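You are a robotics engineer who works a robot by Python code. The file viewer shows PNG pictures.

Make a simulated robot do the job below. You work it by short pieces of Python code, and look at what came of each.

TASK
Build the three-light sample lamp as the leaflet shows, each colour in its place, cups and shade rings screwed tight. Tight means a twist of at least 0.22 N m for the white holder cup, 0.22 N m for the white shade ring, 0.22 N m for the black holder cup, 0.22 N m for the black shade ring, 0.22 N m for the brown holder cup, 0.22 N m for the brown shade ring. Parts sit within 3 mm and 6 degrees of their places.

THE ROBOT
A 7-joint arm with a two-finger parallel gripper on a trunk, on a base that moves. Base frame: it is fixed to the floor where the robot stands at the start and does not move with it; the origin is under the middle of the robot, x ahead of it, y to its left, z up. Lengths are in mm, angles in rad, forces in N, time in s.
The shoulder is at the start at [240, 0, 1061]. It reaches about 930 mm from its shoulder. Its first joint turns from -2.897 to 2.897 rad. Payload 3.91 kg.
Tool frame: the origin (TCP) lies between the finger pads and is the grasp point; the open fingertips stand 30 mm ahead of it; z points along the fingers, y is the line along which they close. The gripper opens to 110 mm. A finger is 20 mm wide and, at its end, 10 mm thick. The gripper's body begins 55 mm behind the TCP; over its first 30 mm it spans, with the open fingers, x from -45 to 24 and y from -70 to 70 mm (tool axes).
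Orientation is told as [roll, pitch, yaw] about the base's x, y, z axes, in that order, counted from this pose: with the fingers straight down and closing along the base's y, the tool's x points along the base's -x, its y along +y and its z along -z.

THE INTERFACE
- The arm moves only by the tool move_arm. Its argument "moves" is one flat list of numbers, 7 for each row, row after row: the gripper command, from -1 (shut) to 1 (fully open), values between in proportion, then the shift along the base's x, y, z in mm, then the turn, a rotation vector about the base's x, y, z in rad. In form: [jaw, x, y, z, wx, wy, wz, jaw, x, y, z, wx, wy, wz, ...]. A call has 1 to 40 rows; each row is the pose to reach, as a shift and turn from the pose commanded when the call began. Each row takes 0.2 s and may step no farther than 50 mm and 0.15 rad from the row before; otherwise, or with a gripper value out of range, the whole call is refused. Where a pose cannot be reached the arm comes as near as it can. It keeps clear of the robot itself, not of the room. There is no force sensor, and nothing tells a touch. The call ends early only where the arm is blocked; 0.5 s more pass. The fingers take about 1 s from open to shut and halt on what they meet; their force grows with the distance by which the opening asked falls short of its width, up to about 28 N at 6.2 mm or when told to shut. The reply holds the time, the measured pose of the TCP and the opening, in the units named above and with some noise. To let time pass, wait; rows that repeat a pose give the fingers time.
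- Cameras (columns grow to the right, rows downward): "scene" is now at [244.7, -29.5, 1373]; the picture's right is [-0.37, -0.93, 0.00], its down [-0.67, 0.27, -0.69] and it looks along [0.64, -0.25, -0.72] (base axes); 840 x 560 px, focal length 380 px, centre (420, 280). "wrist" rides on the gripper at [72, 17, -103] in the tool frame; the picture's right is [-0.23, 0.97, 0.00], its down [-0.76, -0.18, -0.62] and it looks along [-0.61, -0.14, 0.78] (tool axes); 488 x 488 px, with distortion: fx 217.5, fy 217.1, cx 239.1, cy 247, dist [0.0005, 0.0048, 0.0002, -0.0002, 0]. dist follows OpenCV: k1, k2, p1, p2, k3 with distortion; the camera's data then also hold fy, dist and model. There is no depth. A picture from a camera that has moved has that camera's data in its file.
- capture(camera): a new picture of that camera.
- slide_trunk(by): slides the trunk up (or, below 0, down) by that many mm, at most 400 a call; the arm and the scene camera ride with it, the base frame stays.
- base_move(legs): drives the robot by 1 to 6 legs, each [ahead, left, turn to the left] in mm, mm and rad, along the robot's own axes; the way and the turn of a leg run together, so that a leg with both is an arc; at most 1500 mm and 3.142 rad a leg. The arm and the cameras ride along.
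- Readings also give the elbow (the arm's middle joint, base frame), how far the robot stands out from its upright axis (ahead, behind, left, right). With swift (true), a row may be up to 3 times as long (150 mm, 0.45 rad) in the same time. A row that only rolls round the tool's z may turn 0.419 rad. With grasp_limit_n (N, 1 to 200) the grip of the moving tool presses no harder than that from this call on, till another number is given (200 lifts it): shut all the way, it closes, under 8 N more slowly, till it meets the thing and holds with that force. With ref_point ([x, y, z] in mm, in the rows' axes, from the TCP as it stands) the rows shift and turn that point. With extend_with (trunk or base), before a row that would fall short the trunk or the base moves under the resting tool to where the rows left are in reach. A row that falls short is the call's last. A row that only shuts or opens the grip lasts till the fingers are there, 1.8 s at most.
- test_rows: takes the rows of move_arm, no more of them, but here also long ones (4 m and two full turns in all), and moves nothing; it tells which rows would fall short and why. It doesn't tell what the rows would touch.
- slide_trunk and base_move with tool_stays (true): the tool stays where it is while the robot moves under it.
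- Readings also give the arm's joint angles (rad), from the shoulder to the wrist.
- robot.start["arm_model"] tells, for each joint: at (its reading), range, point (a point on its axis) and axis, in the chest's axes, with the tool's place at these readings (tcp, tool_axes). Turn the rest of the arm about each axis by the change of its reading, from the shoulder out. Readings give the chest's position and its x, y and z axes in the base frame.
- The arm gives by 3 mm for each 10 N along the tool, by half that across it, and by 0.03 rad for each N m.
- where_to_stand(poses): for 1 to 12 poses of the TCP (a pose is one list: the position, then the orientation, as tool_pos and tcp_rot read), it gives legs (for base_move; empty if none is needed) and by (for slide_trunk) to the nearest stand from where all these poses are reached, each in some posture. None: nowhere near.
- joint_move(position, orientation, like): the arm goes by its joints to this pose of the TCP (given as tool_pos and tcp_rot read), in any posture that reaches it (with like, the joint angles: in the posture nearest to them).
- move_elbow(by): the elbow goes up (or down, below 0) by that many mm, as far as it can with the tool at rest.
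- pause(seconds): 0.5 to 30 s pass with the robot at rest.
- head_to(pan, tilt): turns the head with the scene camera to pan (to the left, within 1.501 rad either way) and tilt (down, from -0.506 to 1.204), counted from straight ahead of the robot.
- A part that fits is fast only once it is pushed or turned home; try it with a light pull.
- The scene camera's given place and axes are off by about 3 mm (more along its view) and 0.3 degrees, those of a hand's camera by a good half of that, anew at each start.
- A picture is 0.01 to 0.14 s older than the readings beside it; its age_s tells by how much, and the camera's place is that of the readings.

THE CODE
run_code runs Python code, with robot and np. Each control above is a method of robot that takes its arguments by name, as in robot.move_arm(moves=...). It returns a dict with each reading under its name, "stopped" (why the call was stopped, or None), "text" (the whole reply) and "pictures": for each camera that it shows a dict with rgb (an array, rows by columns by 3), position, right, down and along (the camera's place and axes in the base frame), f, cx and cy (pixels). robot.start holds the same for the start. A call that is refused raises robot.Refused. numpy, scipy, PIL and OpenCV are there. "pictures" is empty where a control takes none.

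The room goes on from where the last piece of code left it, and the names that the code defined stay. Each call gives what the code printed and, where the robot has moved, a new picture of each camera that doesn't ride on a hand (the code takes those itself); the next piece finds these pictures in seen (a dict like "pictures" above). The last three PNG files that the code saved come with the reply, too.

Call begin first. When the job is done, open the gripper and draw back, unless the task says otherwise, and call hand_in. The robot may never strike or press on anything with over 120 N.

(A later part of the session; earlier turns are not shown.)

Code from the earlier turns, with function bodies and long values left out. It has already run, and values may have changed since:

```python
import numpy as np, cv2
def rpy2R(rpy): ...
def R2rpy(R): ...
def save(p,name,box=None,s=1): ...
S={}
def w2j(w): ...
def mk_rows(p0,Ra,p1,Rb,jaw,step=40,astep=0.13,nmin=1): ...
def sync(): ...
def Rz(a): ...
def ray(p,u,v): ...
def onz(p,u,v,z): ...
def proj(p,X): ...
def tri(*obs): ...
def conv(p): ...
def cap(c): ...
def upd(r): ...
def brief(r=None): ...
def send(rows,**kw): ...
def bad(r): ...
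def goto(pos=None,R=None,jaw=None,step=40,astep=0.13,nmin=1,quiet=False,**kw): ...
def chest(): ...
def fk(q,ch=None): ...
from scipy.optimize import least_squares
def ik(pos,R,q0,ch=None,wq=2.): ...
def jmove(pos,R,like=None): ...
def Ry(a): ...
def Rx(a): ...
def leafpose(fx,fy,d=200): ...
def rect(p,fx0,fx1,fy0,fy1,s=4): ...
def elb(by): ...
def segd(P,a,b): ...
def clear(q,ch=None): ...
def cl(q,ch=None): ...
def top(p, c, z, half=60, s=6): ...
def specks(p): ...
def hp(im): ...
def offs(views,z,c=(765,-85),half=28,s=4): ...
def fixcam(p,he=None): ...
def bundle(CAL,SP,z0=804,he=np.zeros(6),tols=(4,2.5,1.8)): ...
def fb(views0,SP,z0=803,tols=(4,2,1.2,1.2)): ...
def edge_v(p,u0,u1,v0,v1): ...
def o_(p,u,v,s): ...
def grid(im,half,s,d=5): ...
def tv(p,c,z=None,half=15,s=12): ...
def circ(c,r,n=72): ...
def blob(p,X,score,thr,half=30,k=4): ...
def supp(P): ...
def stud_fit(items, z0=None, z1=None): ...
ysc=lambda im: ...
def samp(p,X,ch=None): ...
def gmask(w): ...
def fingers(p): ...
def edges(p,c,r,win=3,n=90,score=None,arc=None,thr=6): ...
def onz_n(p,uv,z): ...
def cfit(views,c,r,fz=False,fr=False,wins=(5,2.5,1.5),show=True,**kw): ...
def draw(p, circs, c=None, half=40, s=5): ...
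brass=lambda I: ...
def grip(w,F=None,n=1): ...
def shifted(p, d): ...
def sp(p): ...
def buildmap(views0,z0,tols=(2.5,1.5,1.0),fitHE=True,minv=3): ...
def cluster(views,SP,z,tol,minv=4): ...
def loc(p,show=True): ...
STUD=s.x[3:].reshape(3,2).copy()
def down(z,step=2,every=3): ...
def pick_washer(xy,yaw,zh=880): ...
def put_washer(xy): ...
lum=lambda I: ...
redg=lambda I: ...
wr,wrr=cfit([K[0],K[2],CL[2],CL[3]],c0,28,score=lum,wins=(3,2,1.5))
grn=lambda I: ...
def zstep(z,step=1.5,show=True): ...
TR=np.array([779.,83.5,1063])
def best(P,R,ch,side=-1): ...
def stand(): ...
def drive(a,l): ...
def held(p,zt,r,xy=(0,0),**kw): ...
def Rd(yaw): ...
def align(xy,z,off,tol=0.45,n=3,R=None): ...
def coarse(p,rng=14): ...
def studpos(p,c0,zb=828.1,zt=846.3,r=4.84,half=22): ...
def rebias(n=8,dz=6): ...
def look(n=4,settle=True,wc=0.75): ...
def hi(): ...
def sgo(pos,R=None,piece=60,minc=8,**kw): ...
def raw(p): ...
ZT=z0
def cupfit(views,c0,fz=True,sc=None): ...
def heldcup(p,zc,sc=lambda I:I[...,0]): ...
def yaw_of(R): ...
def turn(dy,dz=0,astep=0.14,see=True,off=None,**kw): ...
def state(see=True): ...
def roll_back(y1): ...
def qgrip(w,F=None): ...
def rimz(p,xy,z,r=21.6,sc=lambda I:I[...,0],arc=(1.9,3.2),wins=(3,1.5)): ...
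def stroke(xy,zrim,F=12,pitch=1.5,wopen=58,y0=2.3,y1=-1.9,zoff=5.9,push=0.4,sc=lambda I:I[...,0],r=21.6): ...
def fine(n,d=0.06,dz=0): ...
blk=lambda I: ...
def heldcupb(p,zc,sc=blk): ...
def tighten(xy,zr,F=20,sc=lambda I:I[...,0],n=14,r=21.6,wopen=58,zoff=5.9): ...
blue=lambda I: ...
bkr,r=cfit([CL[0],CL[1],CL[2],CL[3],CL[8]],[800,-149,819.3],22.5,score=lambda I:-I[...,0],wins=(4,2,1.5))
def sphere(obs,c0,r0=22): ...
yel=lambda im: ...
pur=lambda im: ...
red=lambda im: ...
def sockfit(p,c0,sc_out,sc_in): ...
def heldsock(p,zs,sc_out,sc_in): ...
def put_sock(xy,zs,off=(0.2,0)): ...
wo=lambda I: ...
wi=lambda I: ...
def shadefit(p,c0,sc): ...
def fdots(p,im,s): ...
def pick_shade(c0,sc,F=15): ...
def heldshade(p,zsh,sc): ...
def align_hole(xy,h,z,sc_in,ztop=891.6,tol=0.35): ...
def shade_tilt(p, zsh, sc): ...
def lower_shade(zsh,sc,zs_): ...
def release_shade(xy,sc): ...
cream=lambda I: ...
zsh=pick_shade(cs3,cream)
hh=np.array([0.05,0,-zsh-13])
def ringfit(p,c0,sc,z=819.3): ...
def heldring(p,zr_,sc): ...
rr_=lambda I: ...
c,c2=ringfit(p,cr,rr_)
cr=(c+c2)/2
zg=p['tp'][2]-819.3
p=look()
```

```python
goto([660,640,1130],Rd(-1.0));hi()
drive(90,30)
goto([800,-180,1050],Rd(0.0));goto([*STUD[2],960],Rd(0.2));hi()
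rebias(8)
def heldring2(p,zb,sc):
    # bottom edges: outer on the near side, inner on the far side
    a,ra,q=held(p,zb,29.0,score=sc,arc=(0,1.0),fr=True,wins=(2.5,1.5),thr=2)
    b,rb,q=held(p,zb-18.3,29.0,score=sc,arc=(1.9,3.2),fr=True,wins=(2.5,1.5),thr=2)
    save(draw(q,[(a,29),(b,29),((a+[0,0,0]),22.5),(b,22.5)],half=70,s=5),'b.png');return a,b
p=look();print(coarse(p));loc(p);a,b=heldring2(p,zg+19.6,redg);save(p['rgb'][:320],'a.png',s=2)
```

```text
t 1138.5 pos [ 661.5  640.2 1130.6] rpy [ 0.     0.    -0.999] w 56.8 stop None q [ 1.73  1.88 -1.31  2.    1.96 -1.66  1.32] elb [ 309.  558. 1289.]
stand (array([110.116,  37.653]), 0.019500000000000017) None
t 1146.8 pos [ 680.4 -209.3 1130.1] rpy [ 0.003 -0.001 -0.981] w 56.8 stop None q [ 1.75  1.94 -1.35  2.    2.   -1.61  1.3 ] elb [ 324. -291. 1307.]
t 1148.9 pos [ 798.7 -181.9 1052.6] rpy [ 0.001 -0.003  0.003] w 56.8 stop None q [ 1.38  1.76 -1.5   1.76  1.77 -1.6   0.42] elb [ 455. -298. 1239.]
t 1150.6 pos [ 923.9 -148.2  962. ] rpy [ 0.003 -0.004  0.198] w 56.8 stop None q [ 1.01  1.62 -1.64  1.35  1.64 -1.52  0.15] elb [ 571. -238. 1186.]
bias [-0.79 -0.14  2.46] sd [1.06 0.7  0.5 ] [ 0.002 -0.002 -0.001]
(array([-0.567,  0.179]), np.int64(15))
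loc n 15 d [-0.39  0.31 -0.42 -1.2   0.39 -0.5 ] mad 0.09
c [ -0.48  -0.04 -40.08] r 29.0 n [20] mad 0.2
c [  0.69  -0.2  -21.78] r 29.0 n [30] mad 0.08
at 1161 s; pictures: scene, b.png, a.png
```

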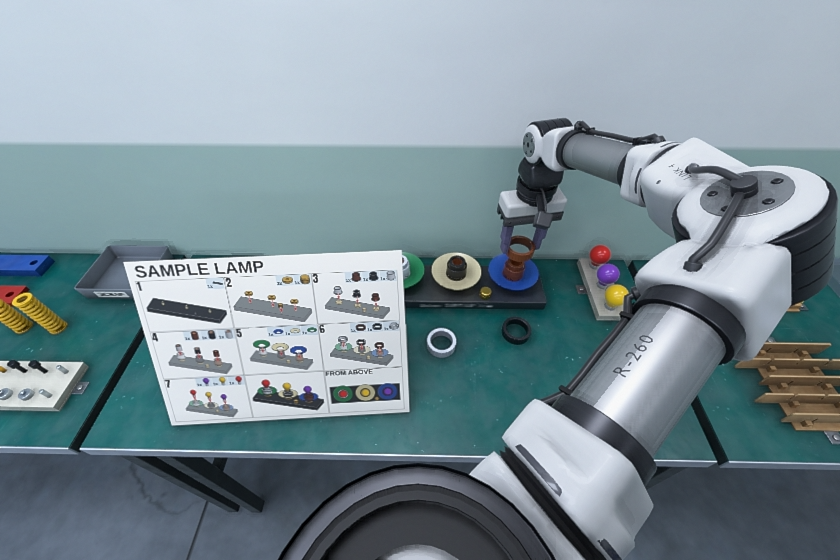

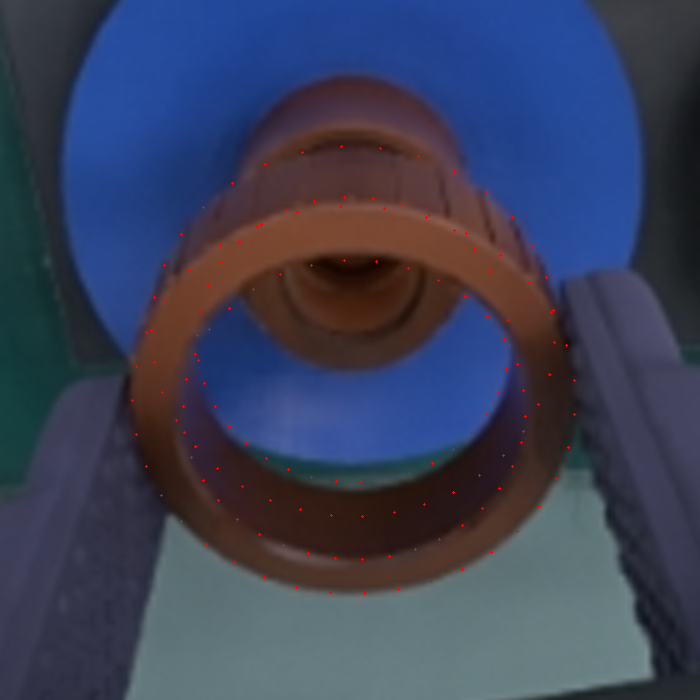

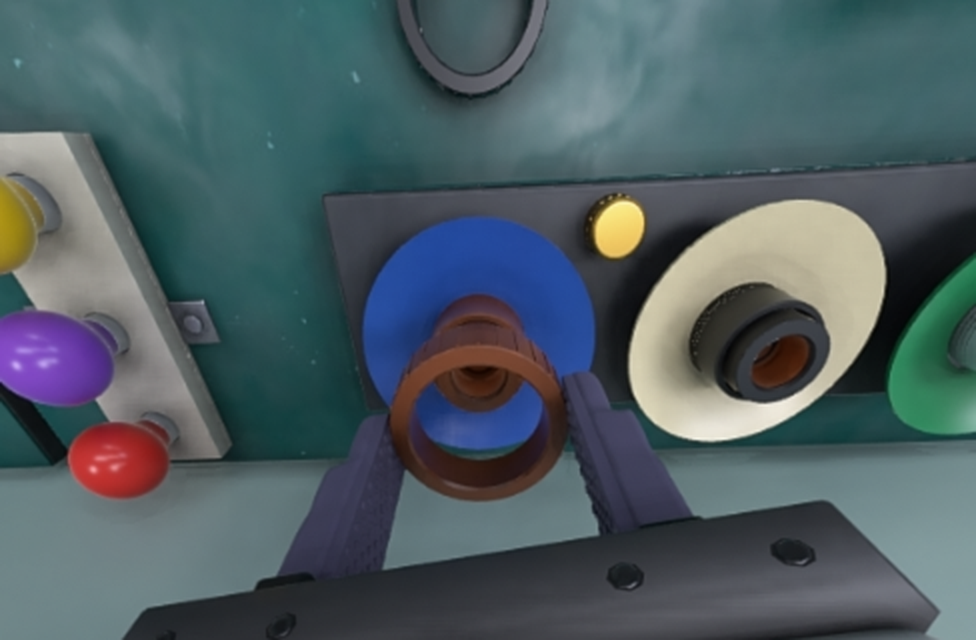

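```python
offr=np.array([0.3,-0.1,-40.0])
goto([*STUD[2],938],step=15)
p=align(STUD[2],925,offr,tol=0.6)
def lower(zs_,lim=1.8,step=2.5):
    for z in zs_:
        p=zstep(z,step=step)
        if p['tp'][2]-z>lim and S['pos'][2]-z>lim-1: break
    return p
p=lower((921,918,914,910,906,903,900,897,894))
a,b=heldring2(p,40.08,redg)
```

```text
t 1162.0 pos [ 924.2 -147.9  938.1] rpy [ 0.002 -0.002  0.198] w 56.8 stop None q [ 0.92  1.87 -2.05  1.34  2.   -1.2   0.08] elb [ 584. -215. 1261.]
loc n 14 d [-0.62 -0.24 -0.12 -0.   -0.32 -0.29] mad 0.08
err [0.65 0.54] tip z 885.2 tilt [ 0. -0.]
err [-0.41  0.42] tip z 885.1 tilt [-0.001  0.   ]
cmd 921 read lag [ 0.7 -0.8  1.6] seen lag [-0.1 -0.6  0.3] rpy [ 0.002 -0.002  0.198] w 56.8 
cmd 918 read lag [-0.2 -0.1  0.2] seen lag [-0.  -0.2  0. ] rpy [ 0.002 -0.002  0.198] w 56.8 
cmd 914 read lag [-0.   0.5  0.4] seen lag [-0.3 -0.1  0.2] rpy [ 0.002 -0.002  0.198] w 56.8 
cmd 910 read lag [-1.3  0.2  1.1] seen lag [-0.7 -0.1  0.1] rpy [ 0.002 -0.002  0.198] w 56.8 
cmd 906 read lag [-0.2 -0.   0.2] seen lag [-0.7 -0.3  0.3] rpy [ 0.002 -0.002  0.198] w 56.8 
cmd 903 read lag [-0.5  0.6 -0.5] seen lag [-0.6 -0.3 -0.1] rpy [ 0.002 -0.002  0.198] w 56.8 
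cmd 900 read lag [-0.9 -1.5 -1.1] seen lag [-0.3 -0.5 -0.9] rpy [ 0.    -0.002  0.199] w 56.7 
cmd 897 read lag [-0.9 -1.6  1.9] seen lag [-0.3 -0.6  2.2] rpy [ 0.002 -0.002  0.198] w 56.7 
c [ -0.    -0.17 -40.08] r 29.0 n [29] mad 0.09
c [  0.97  -0.37 -21.78] r 29.0 n [30] mad 0.09
at 1174 s; pictures: scene, b.png
```

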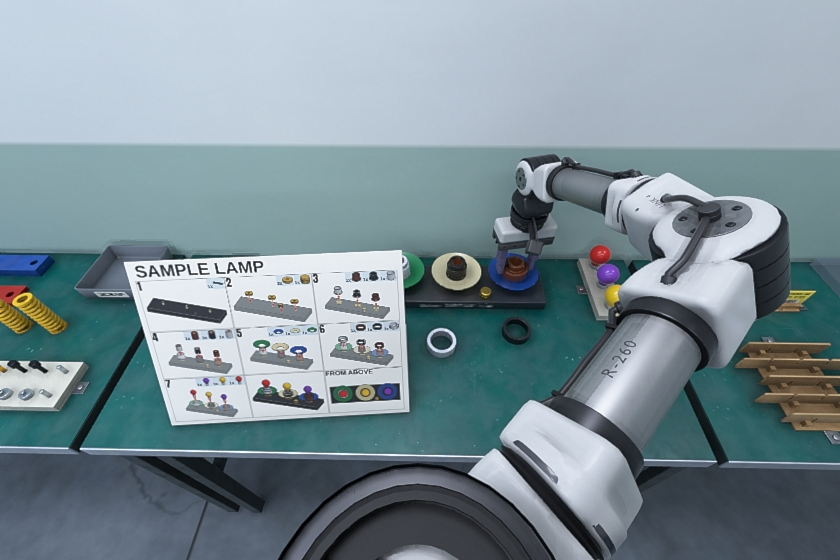

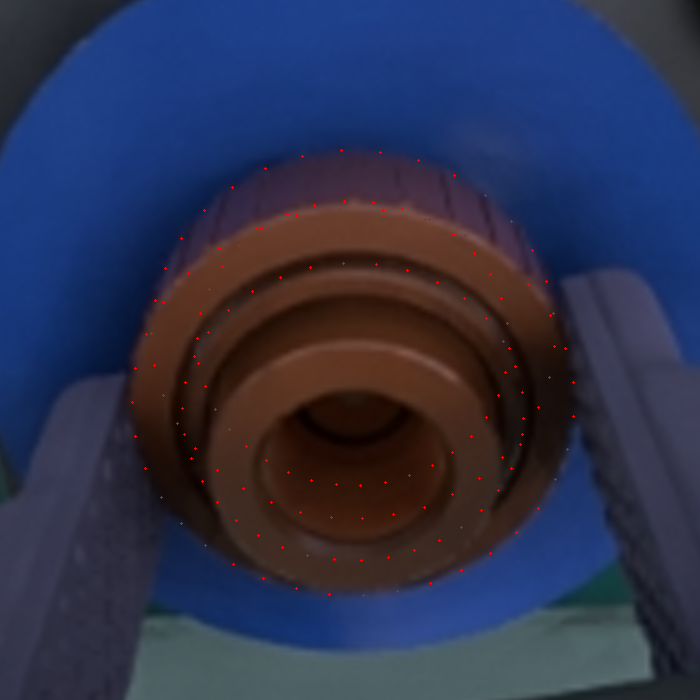

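```python
for i in range(3): turn(-0.7,-0.15,off=[0.5,-0.1],see=False)
z1=S['pos'][2]
goto([*S['cp'][:2],901],quiet=True);state(False);z2=S['pos'][2]
goto([*S['cp'][:2],898.5],quiet=True);state(False)
print(z2-z1)
```

```text
yaw -0.50 cmd z 896.9 read z 898.6 lag [-1.  -1.9  1.7] rotlag [-3.  0.  2.] w 56.7
yaw -1.20 cmd z 896.7 read z 900.0 lag [-1.8 -0.6  3.3] rotlag [-1. -1. -1.] w 56.7
yaw -1.90 cmd z 896.6 read z 899.7 lag [-2.1 -0.5  3.1] rotlag [-1.  0. -2.] w 56.7
yaw -1.90 cmd z 901.0 read z 899.7 lag [-2.1 -0.5 -1.3] rotlag [-3.  1. -2.] w 56.7
yaw -1.90 cmd z 898.5 read z 899.7 lag [-2.1 -0.4  1.2] rotlag [-3.  1. -2.] w 56.7
0.0
at 1179 s; pictures: scene
```

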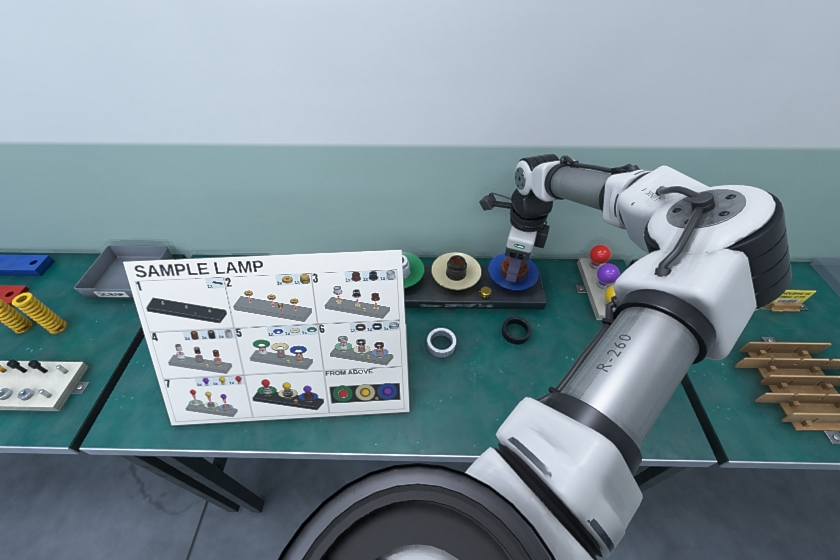

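```python
def ringz(p,xy,zb,sc):
    z=zb
    for win in(2.5,1.5):
        e1=edges(p,np.array([*xy,z]),29,win,score=sc,arc=(0,1.0),thr=2);e2=edges(p,np.array([*xy,z+18.6]),29,win,score=sc,arc=(1.7,2.6),thr=2)
        s=least_squares(lambda x:np.r_[np.linalg.norm(onz_n(p,e1,x[0])[:,:2]-xy,axis=1)-x[1],np.linalg.norm(onz_n(p,e2,x[0]+18.6)[:,:2]-xy,axis=1)-x[1],3*(x[1]-29)],[z,29],loss='cauchy',f_scale=.4);z=s.x[0]
    save(draw(p,[([*xy,z],29),([*xy,z+18.6],29)],half=70,s=5),'b.png')
    return z
def rstroke(xy,xyc,zb,sc,F=11,pitch=2.5,y0=2.3,y1=-1.9,zoff=40.7,push=0.3,yl=0.4):
    qgrip(67);roll_back(yl);hi()
    p=loc(look(3),False);zm=ringz(p,xy,zb,sc);print('ring foot z %.2f (expected %.2f)'%(zm,zb),'clear',min(cl(S['q']).values()))
    zb=max((zm+zb)/2,851.)
    roll_back(y0);goto([*xyc,zb+zoff],Rd(y0),quiet=True);qgrip(None,F);state(False);w0=S['w']
    dz=max(-(y0-y1)/(2*np.pi)*pitch,851-zb)
    ws=[]
    for k in range(3): turn((y1-y0)/3,dz/3-(push if k==0 else 0),see=False);ws.append(S['w'])
    return zb+dz,np.abs(np.array(ws)-w0).max()>0.25
cRr=STUD[2]+[0.8,0.2]
zb=858.4
for i in range(3):
    zb,slip=rstroke(STUD[2],cRr,zb,redg)
    if slip:print('slip');break
```

```text
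ring foot z 858.71 (expected 858.40) clear 199
yaw 2.30 cmd z 899.3 read z 900.0 lag [-1.5 -0.7  0.7] rotlag [-3.  1.  0.] w 57.1
yaw 0.90 cmd z 898.4 read z 899.0 lag [-0.5  0.6  0.6] rotlag [-2.  1.  1.] w 57.1
yaw -0.50 cmd z 897.8 read z 897.6 lag [-1.1  0.8 -0.2] rotlag [4. 9. 1.] w 57.0
yaw -1.90 cmd z 897.3 read z 897.5 lag [-0.1 -0.3  0.2] rotlag [ 5.  2. -1.] w 57.0
ring foot z 857.17 (expected 856.88) clear 200
yaw 2.30 cmd z 897.7 read z 897.5 lag [-1.   0.6 -0.2] rotlag [-5.  1.  4.] w 56.5
yaw 0.90 cmd z 896.9 read z 896.9 lag [-0.8 -1.3  0. ] rotlag [ 1.  2. -1.] w 56.6
yaw -0.50 cmd z 896.3 read z 896.4 lag [-0.7 -0.8  0.1] rotlag [ 1.  3. -1.] w 56.6
yaw -1.90 cmd z 895.8 read z 897.1 lag [ 0.6 -0.5  1.3] rotlag [3. 3. 1.] w 56.6
ring foot z 855.46 (expected 855.35) clear 201
yaw 2.30 cmd z 896.1 read z 895.6 lag [-0.2 -0.4 -0.5] rotlag [-3. -3.  2.] w 56.6
yaw 0.90 cmd z 895.2 read z 895.7 lag [-0.4  0.2  0.5] rotlag [-3. -0.  1.] w 56.6
yaw -0.50 cmd z 894.7 read z 895.4 lag [-0.7  0.6  0.7] rotlag [-1.  7.  2.] w 56.6
yaw -1.90 cmd z 894.1 read z 894.5 lag [-0.5  0.2  0.4] rotlag [4. 4. 3.] w 56.5
at 1236 s; pictures: scene, b.png
```

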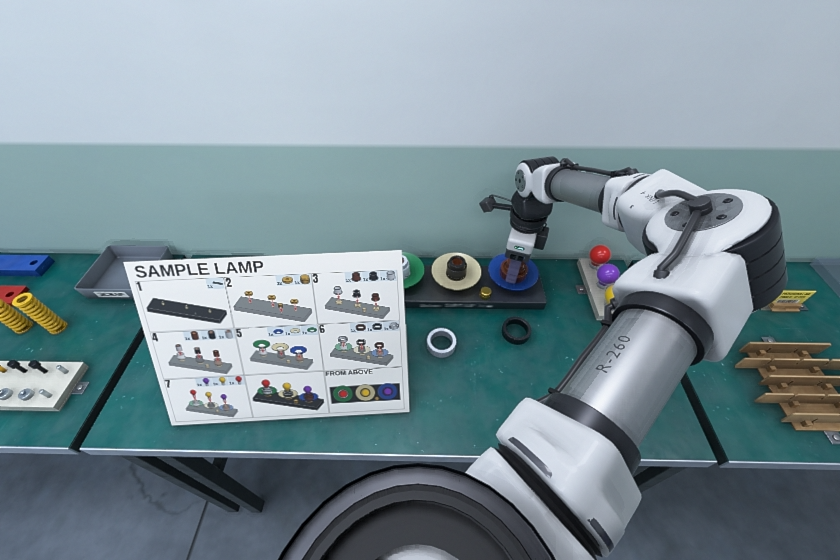

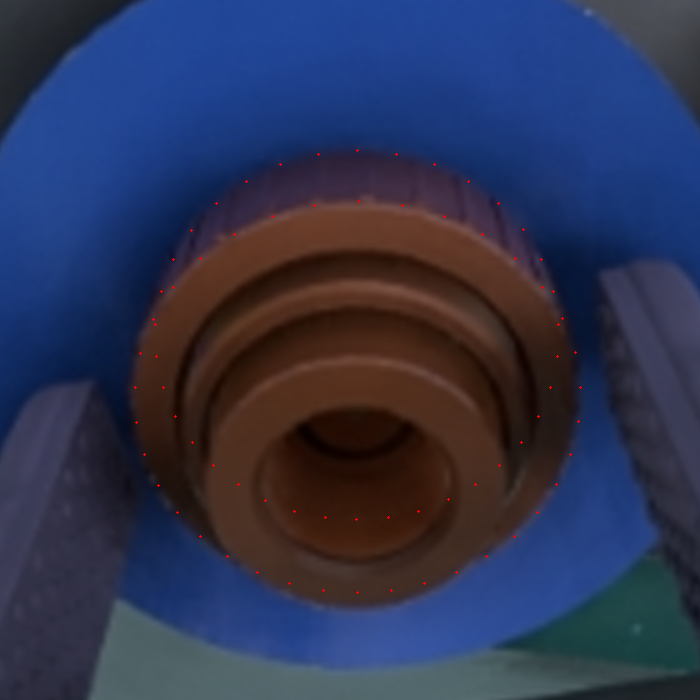

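```python
for i in range(3):
    zb,slip=rstroke(STUD[2],cRr,zb,redg)
    if slip:print('slip');break
def rtighten(xy,xyc,zb,sc,F=15,n=14):
    qgrip(67);roll_back(0.4);p=loc(look(3),False);zm=ringz(p,xy,zb,sc);print('foot',round(zm,2))
    roll_back(0.9);goto([*xyc,max(zm,851.)+40.7],Rd(0.9),quiet=True);o0=fine(5)
    qgrip(None,F);o=fine(n);qgrip(67);state(False)
    roll_back(0.4);p=loc(look(3),False);zm=ringz(p,xy,zm,sc);print('foot',round(zm,2),'lag over free',round(np.sort(o[:,0])[-4:].mean()-o0[:,0].mean(),1));return zm,p
if slip: zb,p=rtighten(STUD[2],cRr,zb,redg)
```

```text
ring foot z 853.88 (expected 853.74) clear 202
yaw 2.30 cmd z 894.5 read z 893.4 lag [-1.3 -0.7 -1.1] rotlag [-2.  2.  1.] w 56.2
yaw 0.90 cmd z 893.7 read z 893.9 lag [-1.4 -0.3  0.2] rotlag [-2.  3.  3.] w 56.2
yaw -0.50 cmd z 893.1 read z 893.4 lag [-1.3  0.   0.3] rotlag [3. 8. 5.] w 56.3
yaw -1.90 cmd z 892.5 read z 892.1 lag [-1.  -0.5 -0.4] rotlag [ 4.  4. 12.] w 56.3
ring foot z 852.43 (expected 852.14) clear 201
yaw 2.30 cmd z 893.0 read z 892.6 lag [-0.7 -0.8 -0.4] rotlag [-1.  0.  4.] w 55.8
yaw 0.90 cmd z 892.3 read z 892.4 lag [-0.1  1.1  0.1] rotlag [-4.  2.  2.] w 55.9
yaw -0.50 cmd z 891.8 read z 891.0 lag [ 0.9 -0.5 -0.8] rotlag [2. 2. 9.] w 57.3
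yaw -1.90 cmd z 891.4 read z 891.1 lag [ 0.4 -0.4 -0.3] rotlag [ 1.  5. -5.] w 55.6
slip
foot 852.37
lag [4. 4. 3. 2. 3.]
w   [66.8 66.8 66.8 66.8 66.8]
lag [23. 16. 14. 15. 16. 12.  4. 16. 20. 24. 18. 13. 12. 10.]
w   [56.9 57.2 57.1 57.2 57.3 56.9 55.8 55.8 56.  56.3 56.5 56.8 57.8 57.8]
yaw -0.24 cmd z 893.1 read z 893.1 lag [1.1 0.6 0. ] rotlag [-6.  1. -0.] w 67.0
foot 852.26 lag over free 17.3
at 1297 s; pictures: scene, b.png
```

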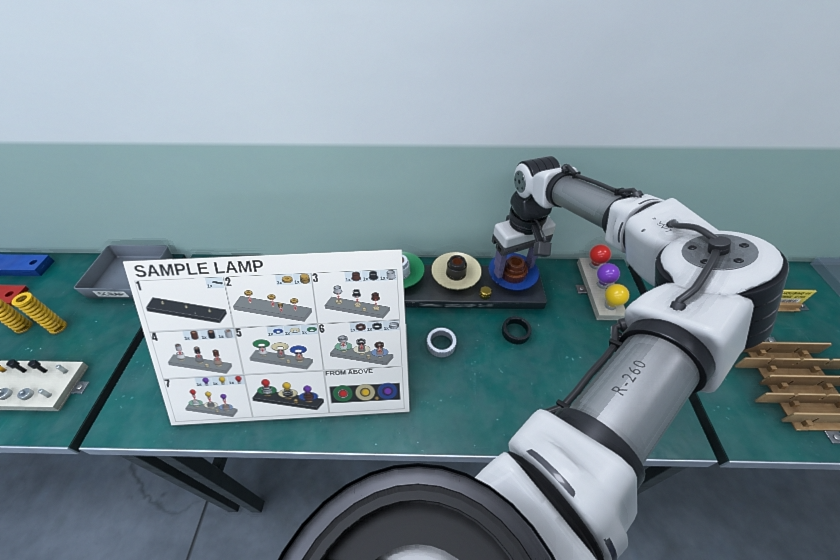

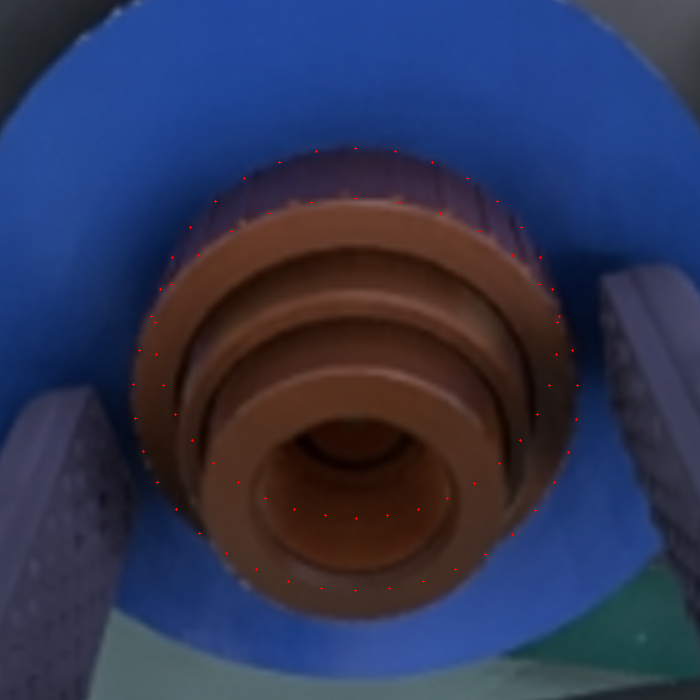

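```python
def pick_ring(xy,yaw,sc,ztop=818.5):
    goto([*xy,880],Rd(yaw),jaw=w2j(74),step=25);p=loc(look());c,r=cfit([p],[*xy,ztop],29,fz=True,fr=True,score=sc,arc=(1.5,3.2),wins=(4,2,1.5),thr=2)
    c2,r=cfit([p],[*xy,ZT+.3],29,fz=True,fr=True,score=sc,arc=(0,1.2),wins=(4,2,1.5),thr=2)
    save(draw(p,[(c,29),(c2,29)],half=60,s=4),'a.png');assert np.linalg.norm(c[:2]-xy)<2 
    goto([*xy,855],step=15);p=loc(look());c,r=cfit([p],[*xy,ztop],29,fz=True,fr=True,score=sc,arc=(1.5,3.2),wins=(4,2,1.5),thr=2)
    assert np.linalg.norm(c[:2]-xy)<2 and len(edges(p,c,29,1.5,score=sc,arc=(1.5,3.2),thr=2))>20
    e=np.array(xy)-p['tp'][:2];goto([*(S['cp'][:2]+e),840],step=8);grip(None,15,2);assert 54<S['w']<59.5
    p=loc(look());zb_=p['tp'][2]-ZT;print(zb_);a,b=heldring2(p,zb_,sc);return zb_,a,b
goto([*S['cp'][:2],945],step=25);goto([*bkr[:2],945],Rd(0.2))
zb_,a,b=pick_ring(bkr[:2],0.2,redg)
goto([*S['cp'][:2],950],step=30);goto([*STUD[1],950],Rd(0.2));hi();goto([*STUD[1],938],step=15)
p=look();a,b=heldring2(p,zb_,blk)
```

```text
t 1297.7 pos [ 924.4 -146.8  945.3] rpy [-0.006  0.     0.399] w 67.0 stop None q [ 0.96  1.78 -1.89  1.34  1.85 -1.31 -0.08] elb [ 581. -226. 1230.]
t 1298.9 pos [ 802.3 -146.6  943.5] rpy [-0.005  0.     0.202] w 67.0 stop None q [ 1.26  1.91 -1.9   1.83  1.83 -1.18  0.28] elb [ 487. -272. 1276.]
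t 1300.0 pos [ 803.9 -146.8  879.8] rpy [-0.003  0.002  0.203] w 74.1 stop None q [ 1.22  1.81 -2.    1.8   1.72 -1.11  0.31] elb [ 503. -276. 1239.]
loc n 22 d [-0.07 -0.57 -0.36 -0.29  0.27  0.28] mad 0.09
c [ 804.16 -146.79  818.5 ] r 29 n [47] mad 0.12
c [ 803.57 -146.32  800.03] r 29 n [34] mad 0.31
t 1301.3 pos [ 803.2 -147.2  854.7] rpy [-0.003  0.002  0.203] w 74.1 stop None q [ 1.2   1.77 -2.04  1.78  1.68 -1.08  0.32] elb [ 508. -275. 1227.]
loc n 22 d [ 0.32  0.03 -0.49 -0.1   0.75  0.03] mad 0.1
c [ 804.14 -146.8   818.5 ] r 29 n [47] mad 0.1
t 1302.6 pos [ 802.3 -146.6  839. ] rpy [-0.003  0.002  0.203] w 74.1 stop None q [ 1.2   1.75 -2.05  1.78  1.66 -1.07  0.33] elb [ 513. -278. 1219.]
t 1303.9 pos [ 802.2 -146.6  839.1] rpy [-0.003  0.     0.202] w 57.2 stop None q [ 1.2   1.75 -2.05  1.78  1.66 -1.07  0.33] elb [ 513. -278. 1219.]
loc n 21 d [-0.33  0.69 -0.01 -0.05  1.59  0.42] mad 0.09
40.04295491511482
c [  1.15   0.04 -40.04] r 29.0 n [29] mad 0.1
c [  1.98  -0.24 -21.74] r 29.0 n [31] mad 0.11
t 1305.8 pos [ 802.  -146.   950.3] rpy [-0.003  0.002  0.203] w 56.9 stop None q [ 1.26  1.92 -1.89  1.83  1.84 -1.19  0.28] elb [ 488. -269. 1282.]
t 1307.3 pos [923.5 -23.2 951.4] rpy [-0.003  0.     0.202] w 56.9 stop None q [ 0.82  1.82 -1.9   1.47  1.86 -1.28  0.39] elb [ 616. -188. 1249.]
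t 1309.1 pos [922.5 -22.4 937.7] rpy [-0.003  0.002  0.203] w 56.9 stop None q [ 0.56  2.13 -2.46  1.47  2.4  -0.93  0.16] elb [ 630. -106. 1335.]
c [  1.29  -0.05 -40.04] r 29.0 n [16] mad 0.4
c [  1.67  -0.21 -21.74] r 29.0 n [31] mad 0.12
at 1310 s; pictures: scene, a.png, b.png
```

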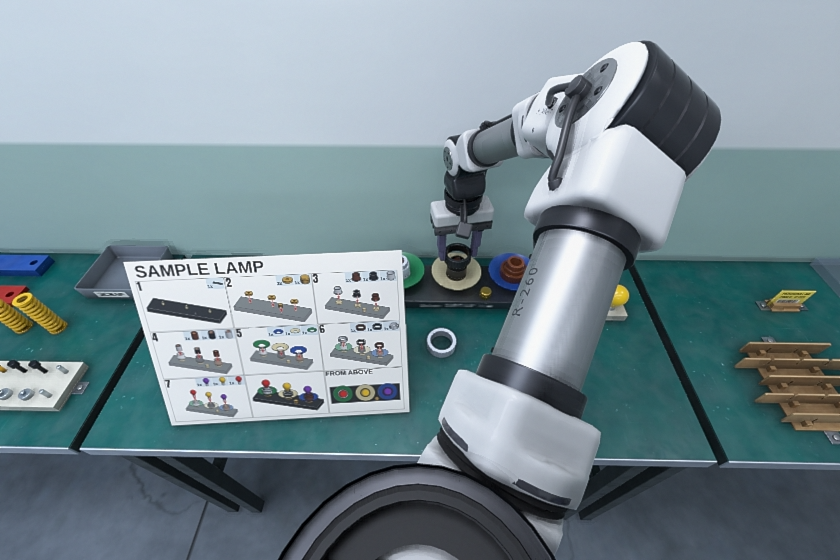

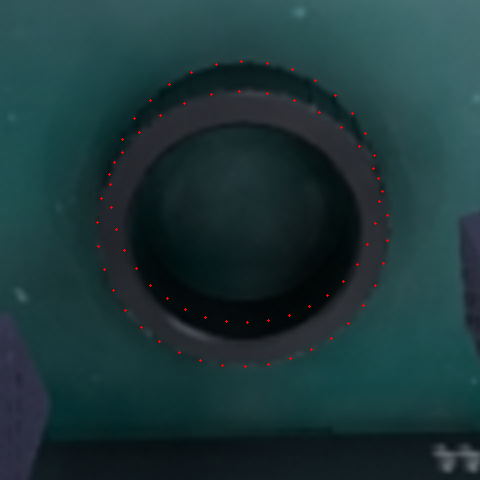

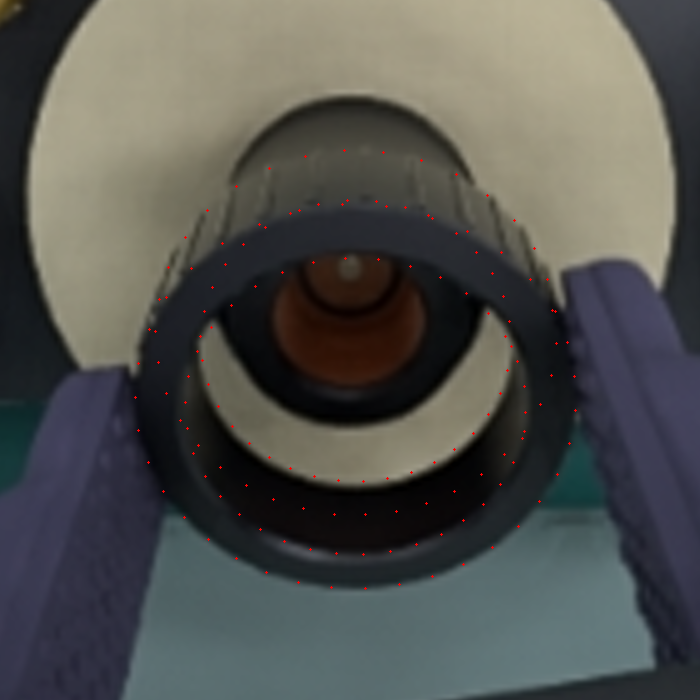

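```python
def start_ring(xy,off):
    p=align(xy,925,[*off,-40],tol=0.6)
    p=lower((920,916,908,902,899.5,897))
    zc_=p['tp'][2];print('contact foot',round(zc_-40,1));assert 857.5<zc_-40<861
    y=yaw_of(S['cR'])
    for i in range(3): turn((-1.9-y)/3,-0.2,off=off,see=False)
    z1=S['pos'][2]
    goto([*S['cp'][:2],901.3],quiet=True);state(False);z2=S['pos'][2]
    goto([*S['cp'][:2],898.5],quiet=True);print('pull moved',round(z2-z1,1));assert z2-z1<0.6
start_ring(STUD[1],[1.4,-0.1])
cBr=STUD[1]+[0.4,0.0]
zb=858.5
for i in range(6):
    zb,slip=rstroke(STUD[1],cBr,zb,blk)
    if slip:print('slip');break
```

```text
loc n 8 d [-0.24 -0.13  0.25  0.09  0.25  1.12] mad 0.07
err [0.12 0.09] tip z 885.1 tilt [-0.003 -0.   ]
cmd 920 read lag [0.8 0.7 0.1] seen lag [-0.2  0.1  0.3] rpy [-0.003  0.     0.202] w 56.9 
cmd 916 read lag [-0.6 -0.   0.9] seen lag [-0.1  0.2  0.4] rpy [-0.003  0.002  0.203] w 56.9 
cmd 908 read lag [ 1.2 -0.9 -1.2] seen lag [-0.3 -0.4 -0.3] rpy [-0.003  0.     0.202] w 56.9 
cmd 902 read lag [-0.4  1.1  0.7] seen lag [-0.2 -0.1  0.4] rpy [-0.003  0.     0.202] w 56.9 
cmd 899.5 read lag [0.9 0.3 1.2] seen lag [0.2 0.3 0.5] rpy [-0.003  0.     0.202] w 57.3 
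cmd 897 read lag [0.9 0.3 3.7] seen lag [0.2 0.3 3.1] rpy [-0.003  0.     0.202] w 57.3 
contact foot 860.1
yaw -0.50 cmd z 896.8 read z 900.4 lag [0.9 0.6 3.6] rotlag [-4. -0. -1.] w 57.3
yaw -1.20 cmd z 896.6 read z 899.8 lag [1.1 0.1 3.2] rotlag [ 0.  2. 10.] w 57.3
yaw -1.90 cmd z 896.4 read z 898.2 lag [-0.4 -0.2  1.8] rotlag [1. 2. 1.] w 57.3
yaw -1.90 cmd z 901.3 read z 898.2 lag [-0.4 -0.2 -3.1] rotlag [1. 2. 1.] w 57.3
pull moved 0.0
ring foot z 859.10 (expected 858.50) clear 109
yaw 2.30 cmd z 899.5 read z 899.2 lag [-0.5 -0.2 -0.3] rotlag [-4. -3.  4.] w 57.3
yaw 0.90 cmd z 898.6 read z 898.4 lag [-1.4 -0.6 -0.2] rotlag [-4.  3.  0.] w 57.3
yaw -0.50 cmd z 898.1 read z 897.7 lag [-0.9  1.2 -0.4] rotlag [ 2.  4. -0.] w 57.3
yaw -1.90 cmd z 897.5 read z 898.4 lag [0.1 0.6 0.9] rotlag [ 3. -1.  0.] w 57.3
loc: too few 3
ring foot z 858.61 (expected 857.13) clear 110
yaw 2.30 cmd z 898.6 read z 898.7 lag [-0.2 -0.7  0.1] rotlag [-0. -3. -2.] w 57.2
yaw 0.90 cmd z 897.7 read z 898.2 lag [-0.6 -0.7  0.5] rotlag [-4.  7. -1.] w 57.2
yaw -0.50 cmd z 897.2 read z 896.3 lag [-0.9  0.9 -0.9] rotlag [ 2.  4. -0.] w 57.2
yaw -1.90 cmd z 896.6 read z 895.8 lag [-0.5  1.1 -0.8] rotlag [ 3. -1.  2.] w 57.2
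loc: too few 3
ring foot z 856.09 (expected 856.20) clear 111
yaw 2.30 cmd z 896.8 read z 895.6 lag [-1.6  0.1 -1.2] rotlag [-3.  0. -3.] w 57.2
yaw 0.90 cmd z 896.0 read z 895.1 lag [-1.7  0.1 -0.9] rotlag [-3.  6. -3.] w 57.2
yaw -0.50 cmd z 895.4 read z 895.6 lag [ 0.2 -0.3  0.2] rotlag [5. 7. 2.] w 57.2
yaw -1.90 cmd z 894.9 read z 895.2 lag [-0.6 -0.3  0.3] rotlag [1. 1. 1.] w 57.2
loc: too few 3
ring foot z 855.43 (expected 854.48) clear 112
yaw 2.30 cmd z 895.7 read z 894.0 lag [-0.6  0.2 -1.7] rotlag [-3.  3.  2.] w 57.2
yaw 0.90 cmd z 894.8 read z 895.2 lag [-0.6 -0.9  0.4] rotlag [-3.  4.  3.] w 57.2
yaw -0.50 cmd z 894.2 read z 893.7 lag [-0.6  1.  -0.5] rotlag [ 2.  9. -0.] w 57.2
yaw -1.90 cmd z 893.7 read z 893.2 lag [-0.3  1.  -0.5] rotlag [6. 1. 8.] w 57.2
loc: too few 3
ring foot z 852.50 (expected 853.28) clear 113
yaw 2.30 cmd z 893.6 read z 893.4 lag [-2.2 -0.8 -0.2] rotlag [-4. -1.  4.] w 56.9
yaw 0.90 cmd z 892.7 read z 892.2 lag [ 0.9 -1.  -0.5] rotlag [-3. -2. 11.] w 56.5
yaw -0.50 cmd z 892.2 read z 891.2 lag [-0.2  0.2 -1. ] rotlag [3. 3. 1.] w 57.4
yaw -1.90 cmd z 891.6 read z 890.7 lag [-0.3 -0.2 -0.9] rotlag [ 1. -0.  9.] w 56.4
slip
at 1419 s; pictures: scene, b.png
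```

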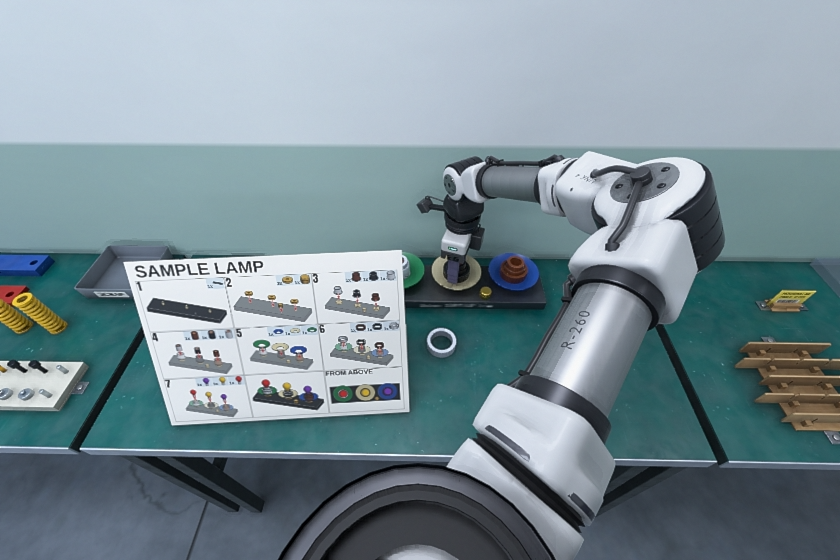

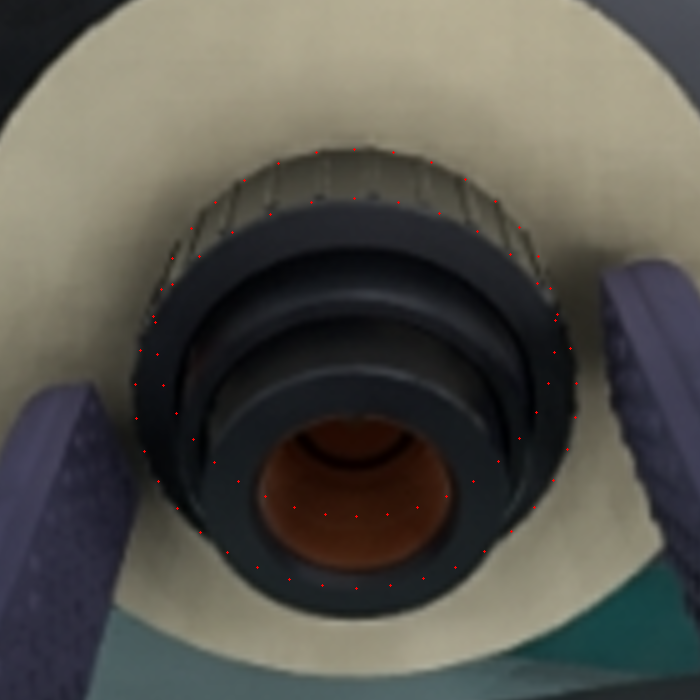

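```python
zb,p=rtighten(STUD[1],cBr,852.3,blk)
goto([*S['cp'][:2],945],step=25);goto([800,-60,945],Rd(1.5));goto([wr[0],-25,890],Rd(1.57),jaw=w2j(74));hi()
sgo([*wr[:2],885],piece=20);print(cl(S['q']))
sc=cap('scene');save(sc,'a.png',(340,200,560,380),5)
print(proj(sc,TR),proj(sc,fk(S['q'])[2][5]))
```

```text
loc: too few 3
foot 853.37
lag [6. 4. 0. 5. 4.]
w   [67.7 67.7 67.7 67.7 67.7]
lag [19. 15. 14. 13.  5. 14. 13. 22. 22. 12. 18. 13. 13. 15.]
w   [57.6 57.3 57.2 56.7 56.  55.6 55.7 56.  56.5 56.7 57.1 57.4 57.2 57.2]
yaw -0.24 cmd z 894.1 read z 892.3 lag [-0.2  0.6 -1.8] rotlag [-0. -2.  2.] w 67.2
loc: too few 3
foot 853.94 lag over free 16.6
t 1441.9 pos [923.6 -22.5 943.1] rpy [-0.001  0.002  0.398] w 67.2 stop None q [ 0.82  1.81 -1.9   1.47  1.85 -1.28  0.19] elb [ 617. -189. 1241.]
t 1444.1 pos [800.7 -59.6 944.1] rpy [ 0.002 -0.001  1.503] w 67.2 stop None q [ 1.17  1.83 -1.81  1.94  1.74 -1.26 -0.77] elb [ 522. -262. 1254.]
t 1445.2 pos [768.6 -24.5 889.8] rpy [0.003 0.002 1.574] w 73.8 stop None q [ 1.13  1.78 -1.91  2.05  1.61 -1.18 -0.68] elb [ 535. -261. 1233.]
t 1447.8 pos [770.8  10.4 883.9] rpy [0.003 0.002 1.572] w 73.8 stop None q [ 0.88  2.07 -2.19  2.05  1.83 -0.83 -0.65] elb [ 582. -185. 1322.]
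  clear {'upper': 331, 'fore': 29, 'wrist': 12, 'cam': 115, 'body': 18} worst 12
{'upper': 331, 'fore': 29, 'wrist': 12, 'cam': 115, 'body': 18}
[[398.767 250.471]] [[446.47  242.212]]
at 1448 s; pictures: scene, b.png, a.png
```

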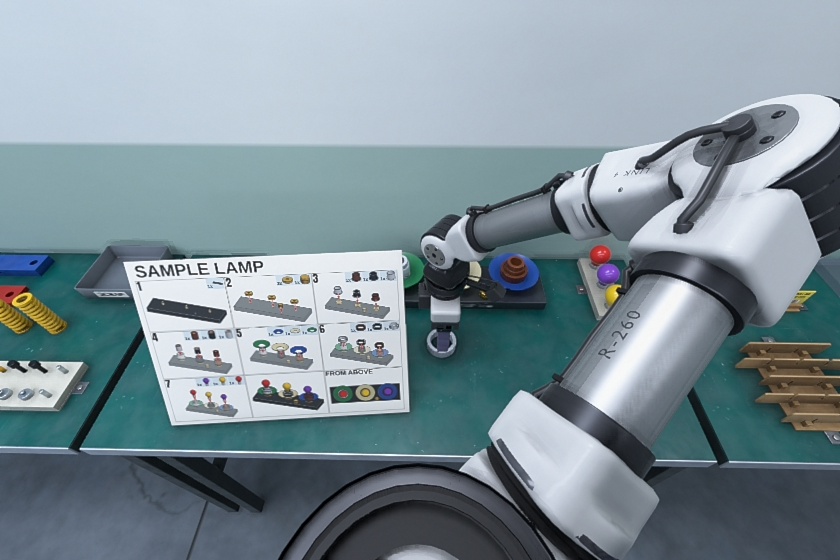

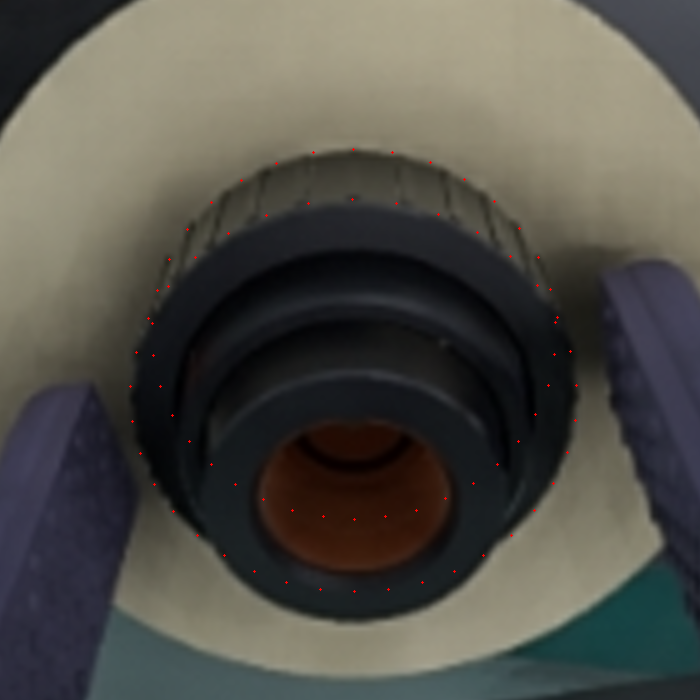

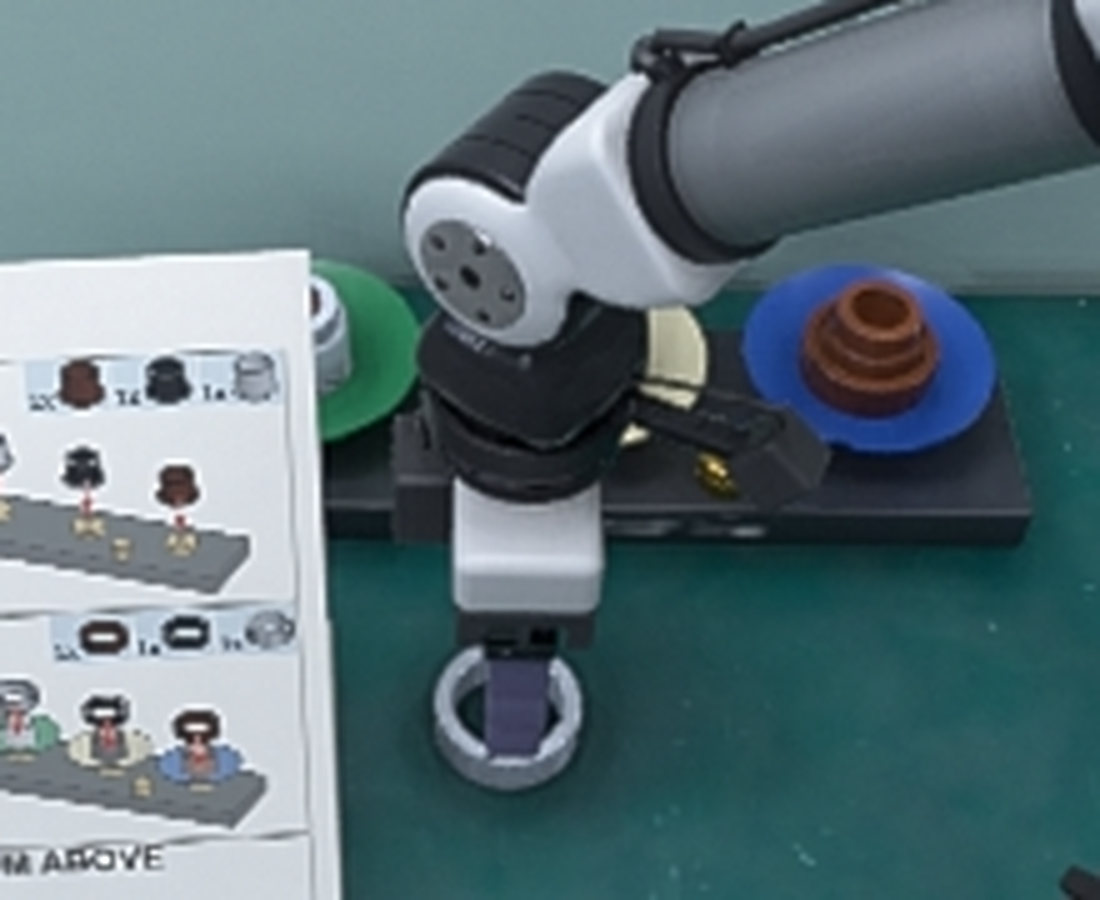

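```python
zb_,a,b=pick_ring(wr[:2],1.57,wo)
goto([S['cp'][0],5,870],step=15);goto([790,-40,950],step=30);sgo([900,-10,950],Rd(1.0),piece=70);sgo([*STUD[0],950],Rd(0.6));goto([*STUD[0],938],step=15)
p=look();a,b=heldring2(p,zb_,wo)
```

```text
t 1448.4 pos [771.8   9.7 880.8] rpy [0.003 0.002 1.574] w 73.8 stop None q [ 0.89  2.04 -2.18  2.05  1.8  -0.85 -0.63] elb [ 578. -192. 1314.]
loc n 18 d [ 0.05  0.59 -0.89  0.72  1.13 -2.47] mad 0.11
c [771.07  10.32 818.5 ] r 29 n [47] mad 0.1
c [770.93   9.72 800.03] r 29 n [34] mad 0.09
t 1449.7 pos [769.6   8.7 854.8] rpy [0.003 0.002 1.572] w 73.8 stop None q [ 0.92  1.93 -2.15  2.03  1.69 -0.9  -0.59] elb [ 584. -206. 1278.]
loc n 18 d [ 0.2  -0.01 -0.78  1.    0.82 -2.24] mad 0.14
c [771.01  10.37 818.5 ] r 29 n [47] mad 0.1
t 1451.0 pos [771.2  10.6 839.2] rpy [0.005 0.002 1.573] w 73.8 stop None q [ 0.94  1.86 -2.13  2.01  1.62 -0.95 -0.57] elb [ 584. -218. 1254.]
t 1452.6 pos [770.   10.3 838.9] rpy [0.001 0.002 1.573] w 56.4 stop None q [ 0.94  1.86 -2.13  2.02  1.61 -0.95 -0.56] elb [ 584. -218. 1254.]
loc n 19 d [ 0.42  0.16 -0.48  1.66  1.35 -1.32] mad 0.1
39.51466922214979
c [ -0.53  -0.12 -39.51] r 29.0 n [29] mad 0.09
c [  0.63  -0.39 -21.21] r 29.0 n [30] mad 0.11
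t 1454.2 pos [770.8   4.3 868.9] rpy [-0.003  0.002  1.572] w 56.4 stop None q [ 1.    1.86 -2.04  2.04  1.64 -1.03 -0.6 ] elb [ 567. -233. 1257.]
t 1455.5 pos [790.7 -40.9 949.2] rpy [-0.001  0.002  1.571] w 56.4 stop None q [ 1.14  1.9  -1.84  1.99  1.78 -1.2  -0.79] elb [ 525. -253. 1276.]
t 1459.6 pos [900.  -10.7 948.2] rpy [0.    0.002 1.   ] w 56.4 stop None q [ 0.78  1.99 -2.08  1.58  2.04 -1.11 -0.4 ] elb [ 611. -165. 1301.]
  clear {'upper': 304, 'fore': 130, 'wrist': 93, 'cam': 128, 'body': 67} worst 50
t 1463.2 pos [922.  104.6 948.6] rpy [-0.005 -0.002  0.597] w 56.4 stop None q [ 0.49  2.03 -2.2   1.48  2.16 -1.06  0.1 ] elb [ 651.  -82. 1311.]
  clear {'upper': 254, 'fore': 109, 'wrist': 84, 'cam': 33, 'body': 94} worst 33
t 1463.8 pos [921.3 103.2 935. ] rpy [-0.005  0.     0.598] w 56.4 stop None q [ 0.5   2.   -2.18  1.48  2.12 -1.06  0.12] elb [ 659.  -87. 1299.]
c [ -0.56  -0.11 -39.51] r 29.0 n [29] mad 0.09
c [  0.5   -0.15 -21.21] r 29.0 n [30] mad 0.09
at 1464 s; pictures: scene, a.png, b.png
```

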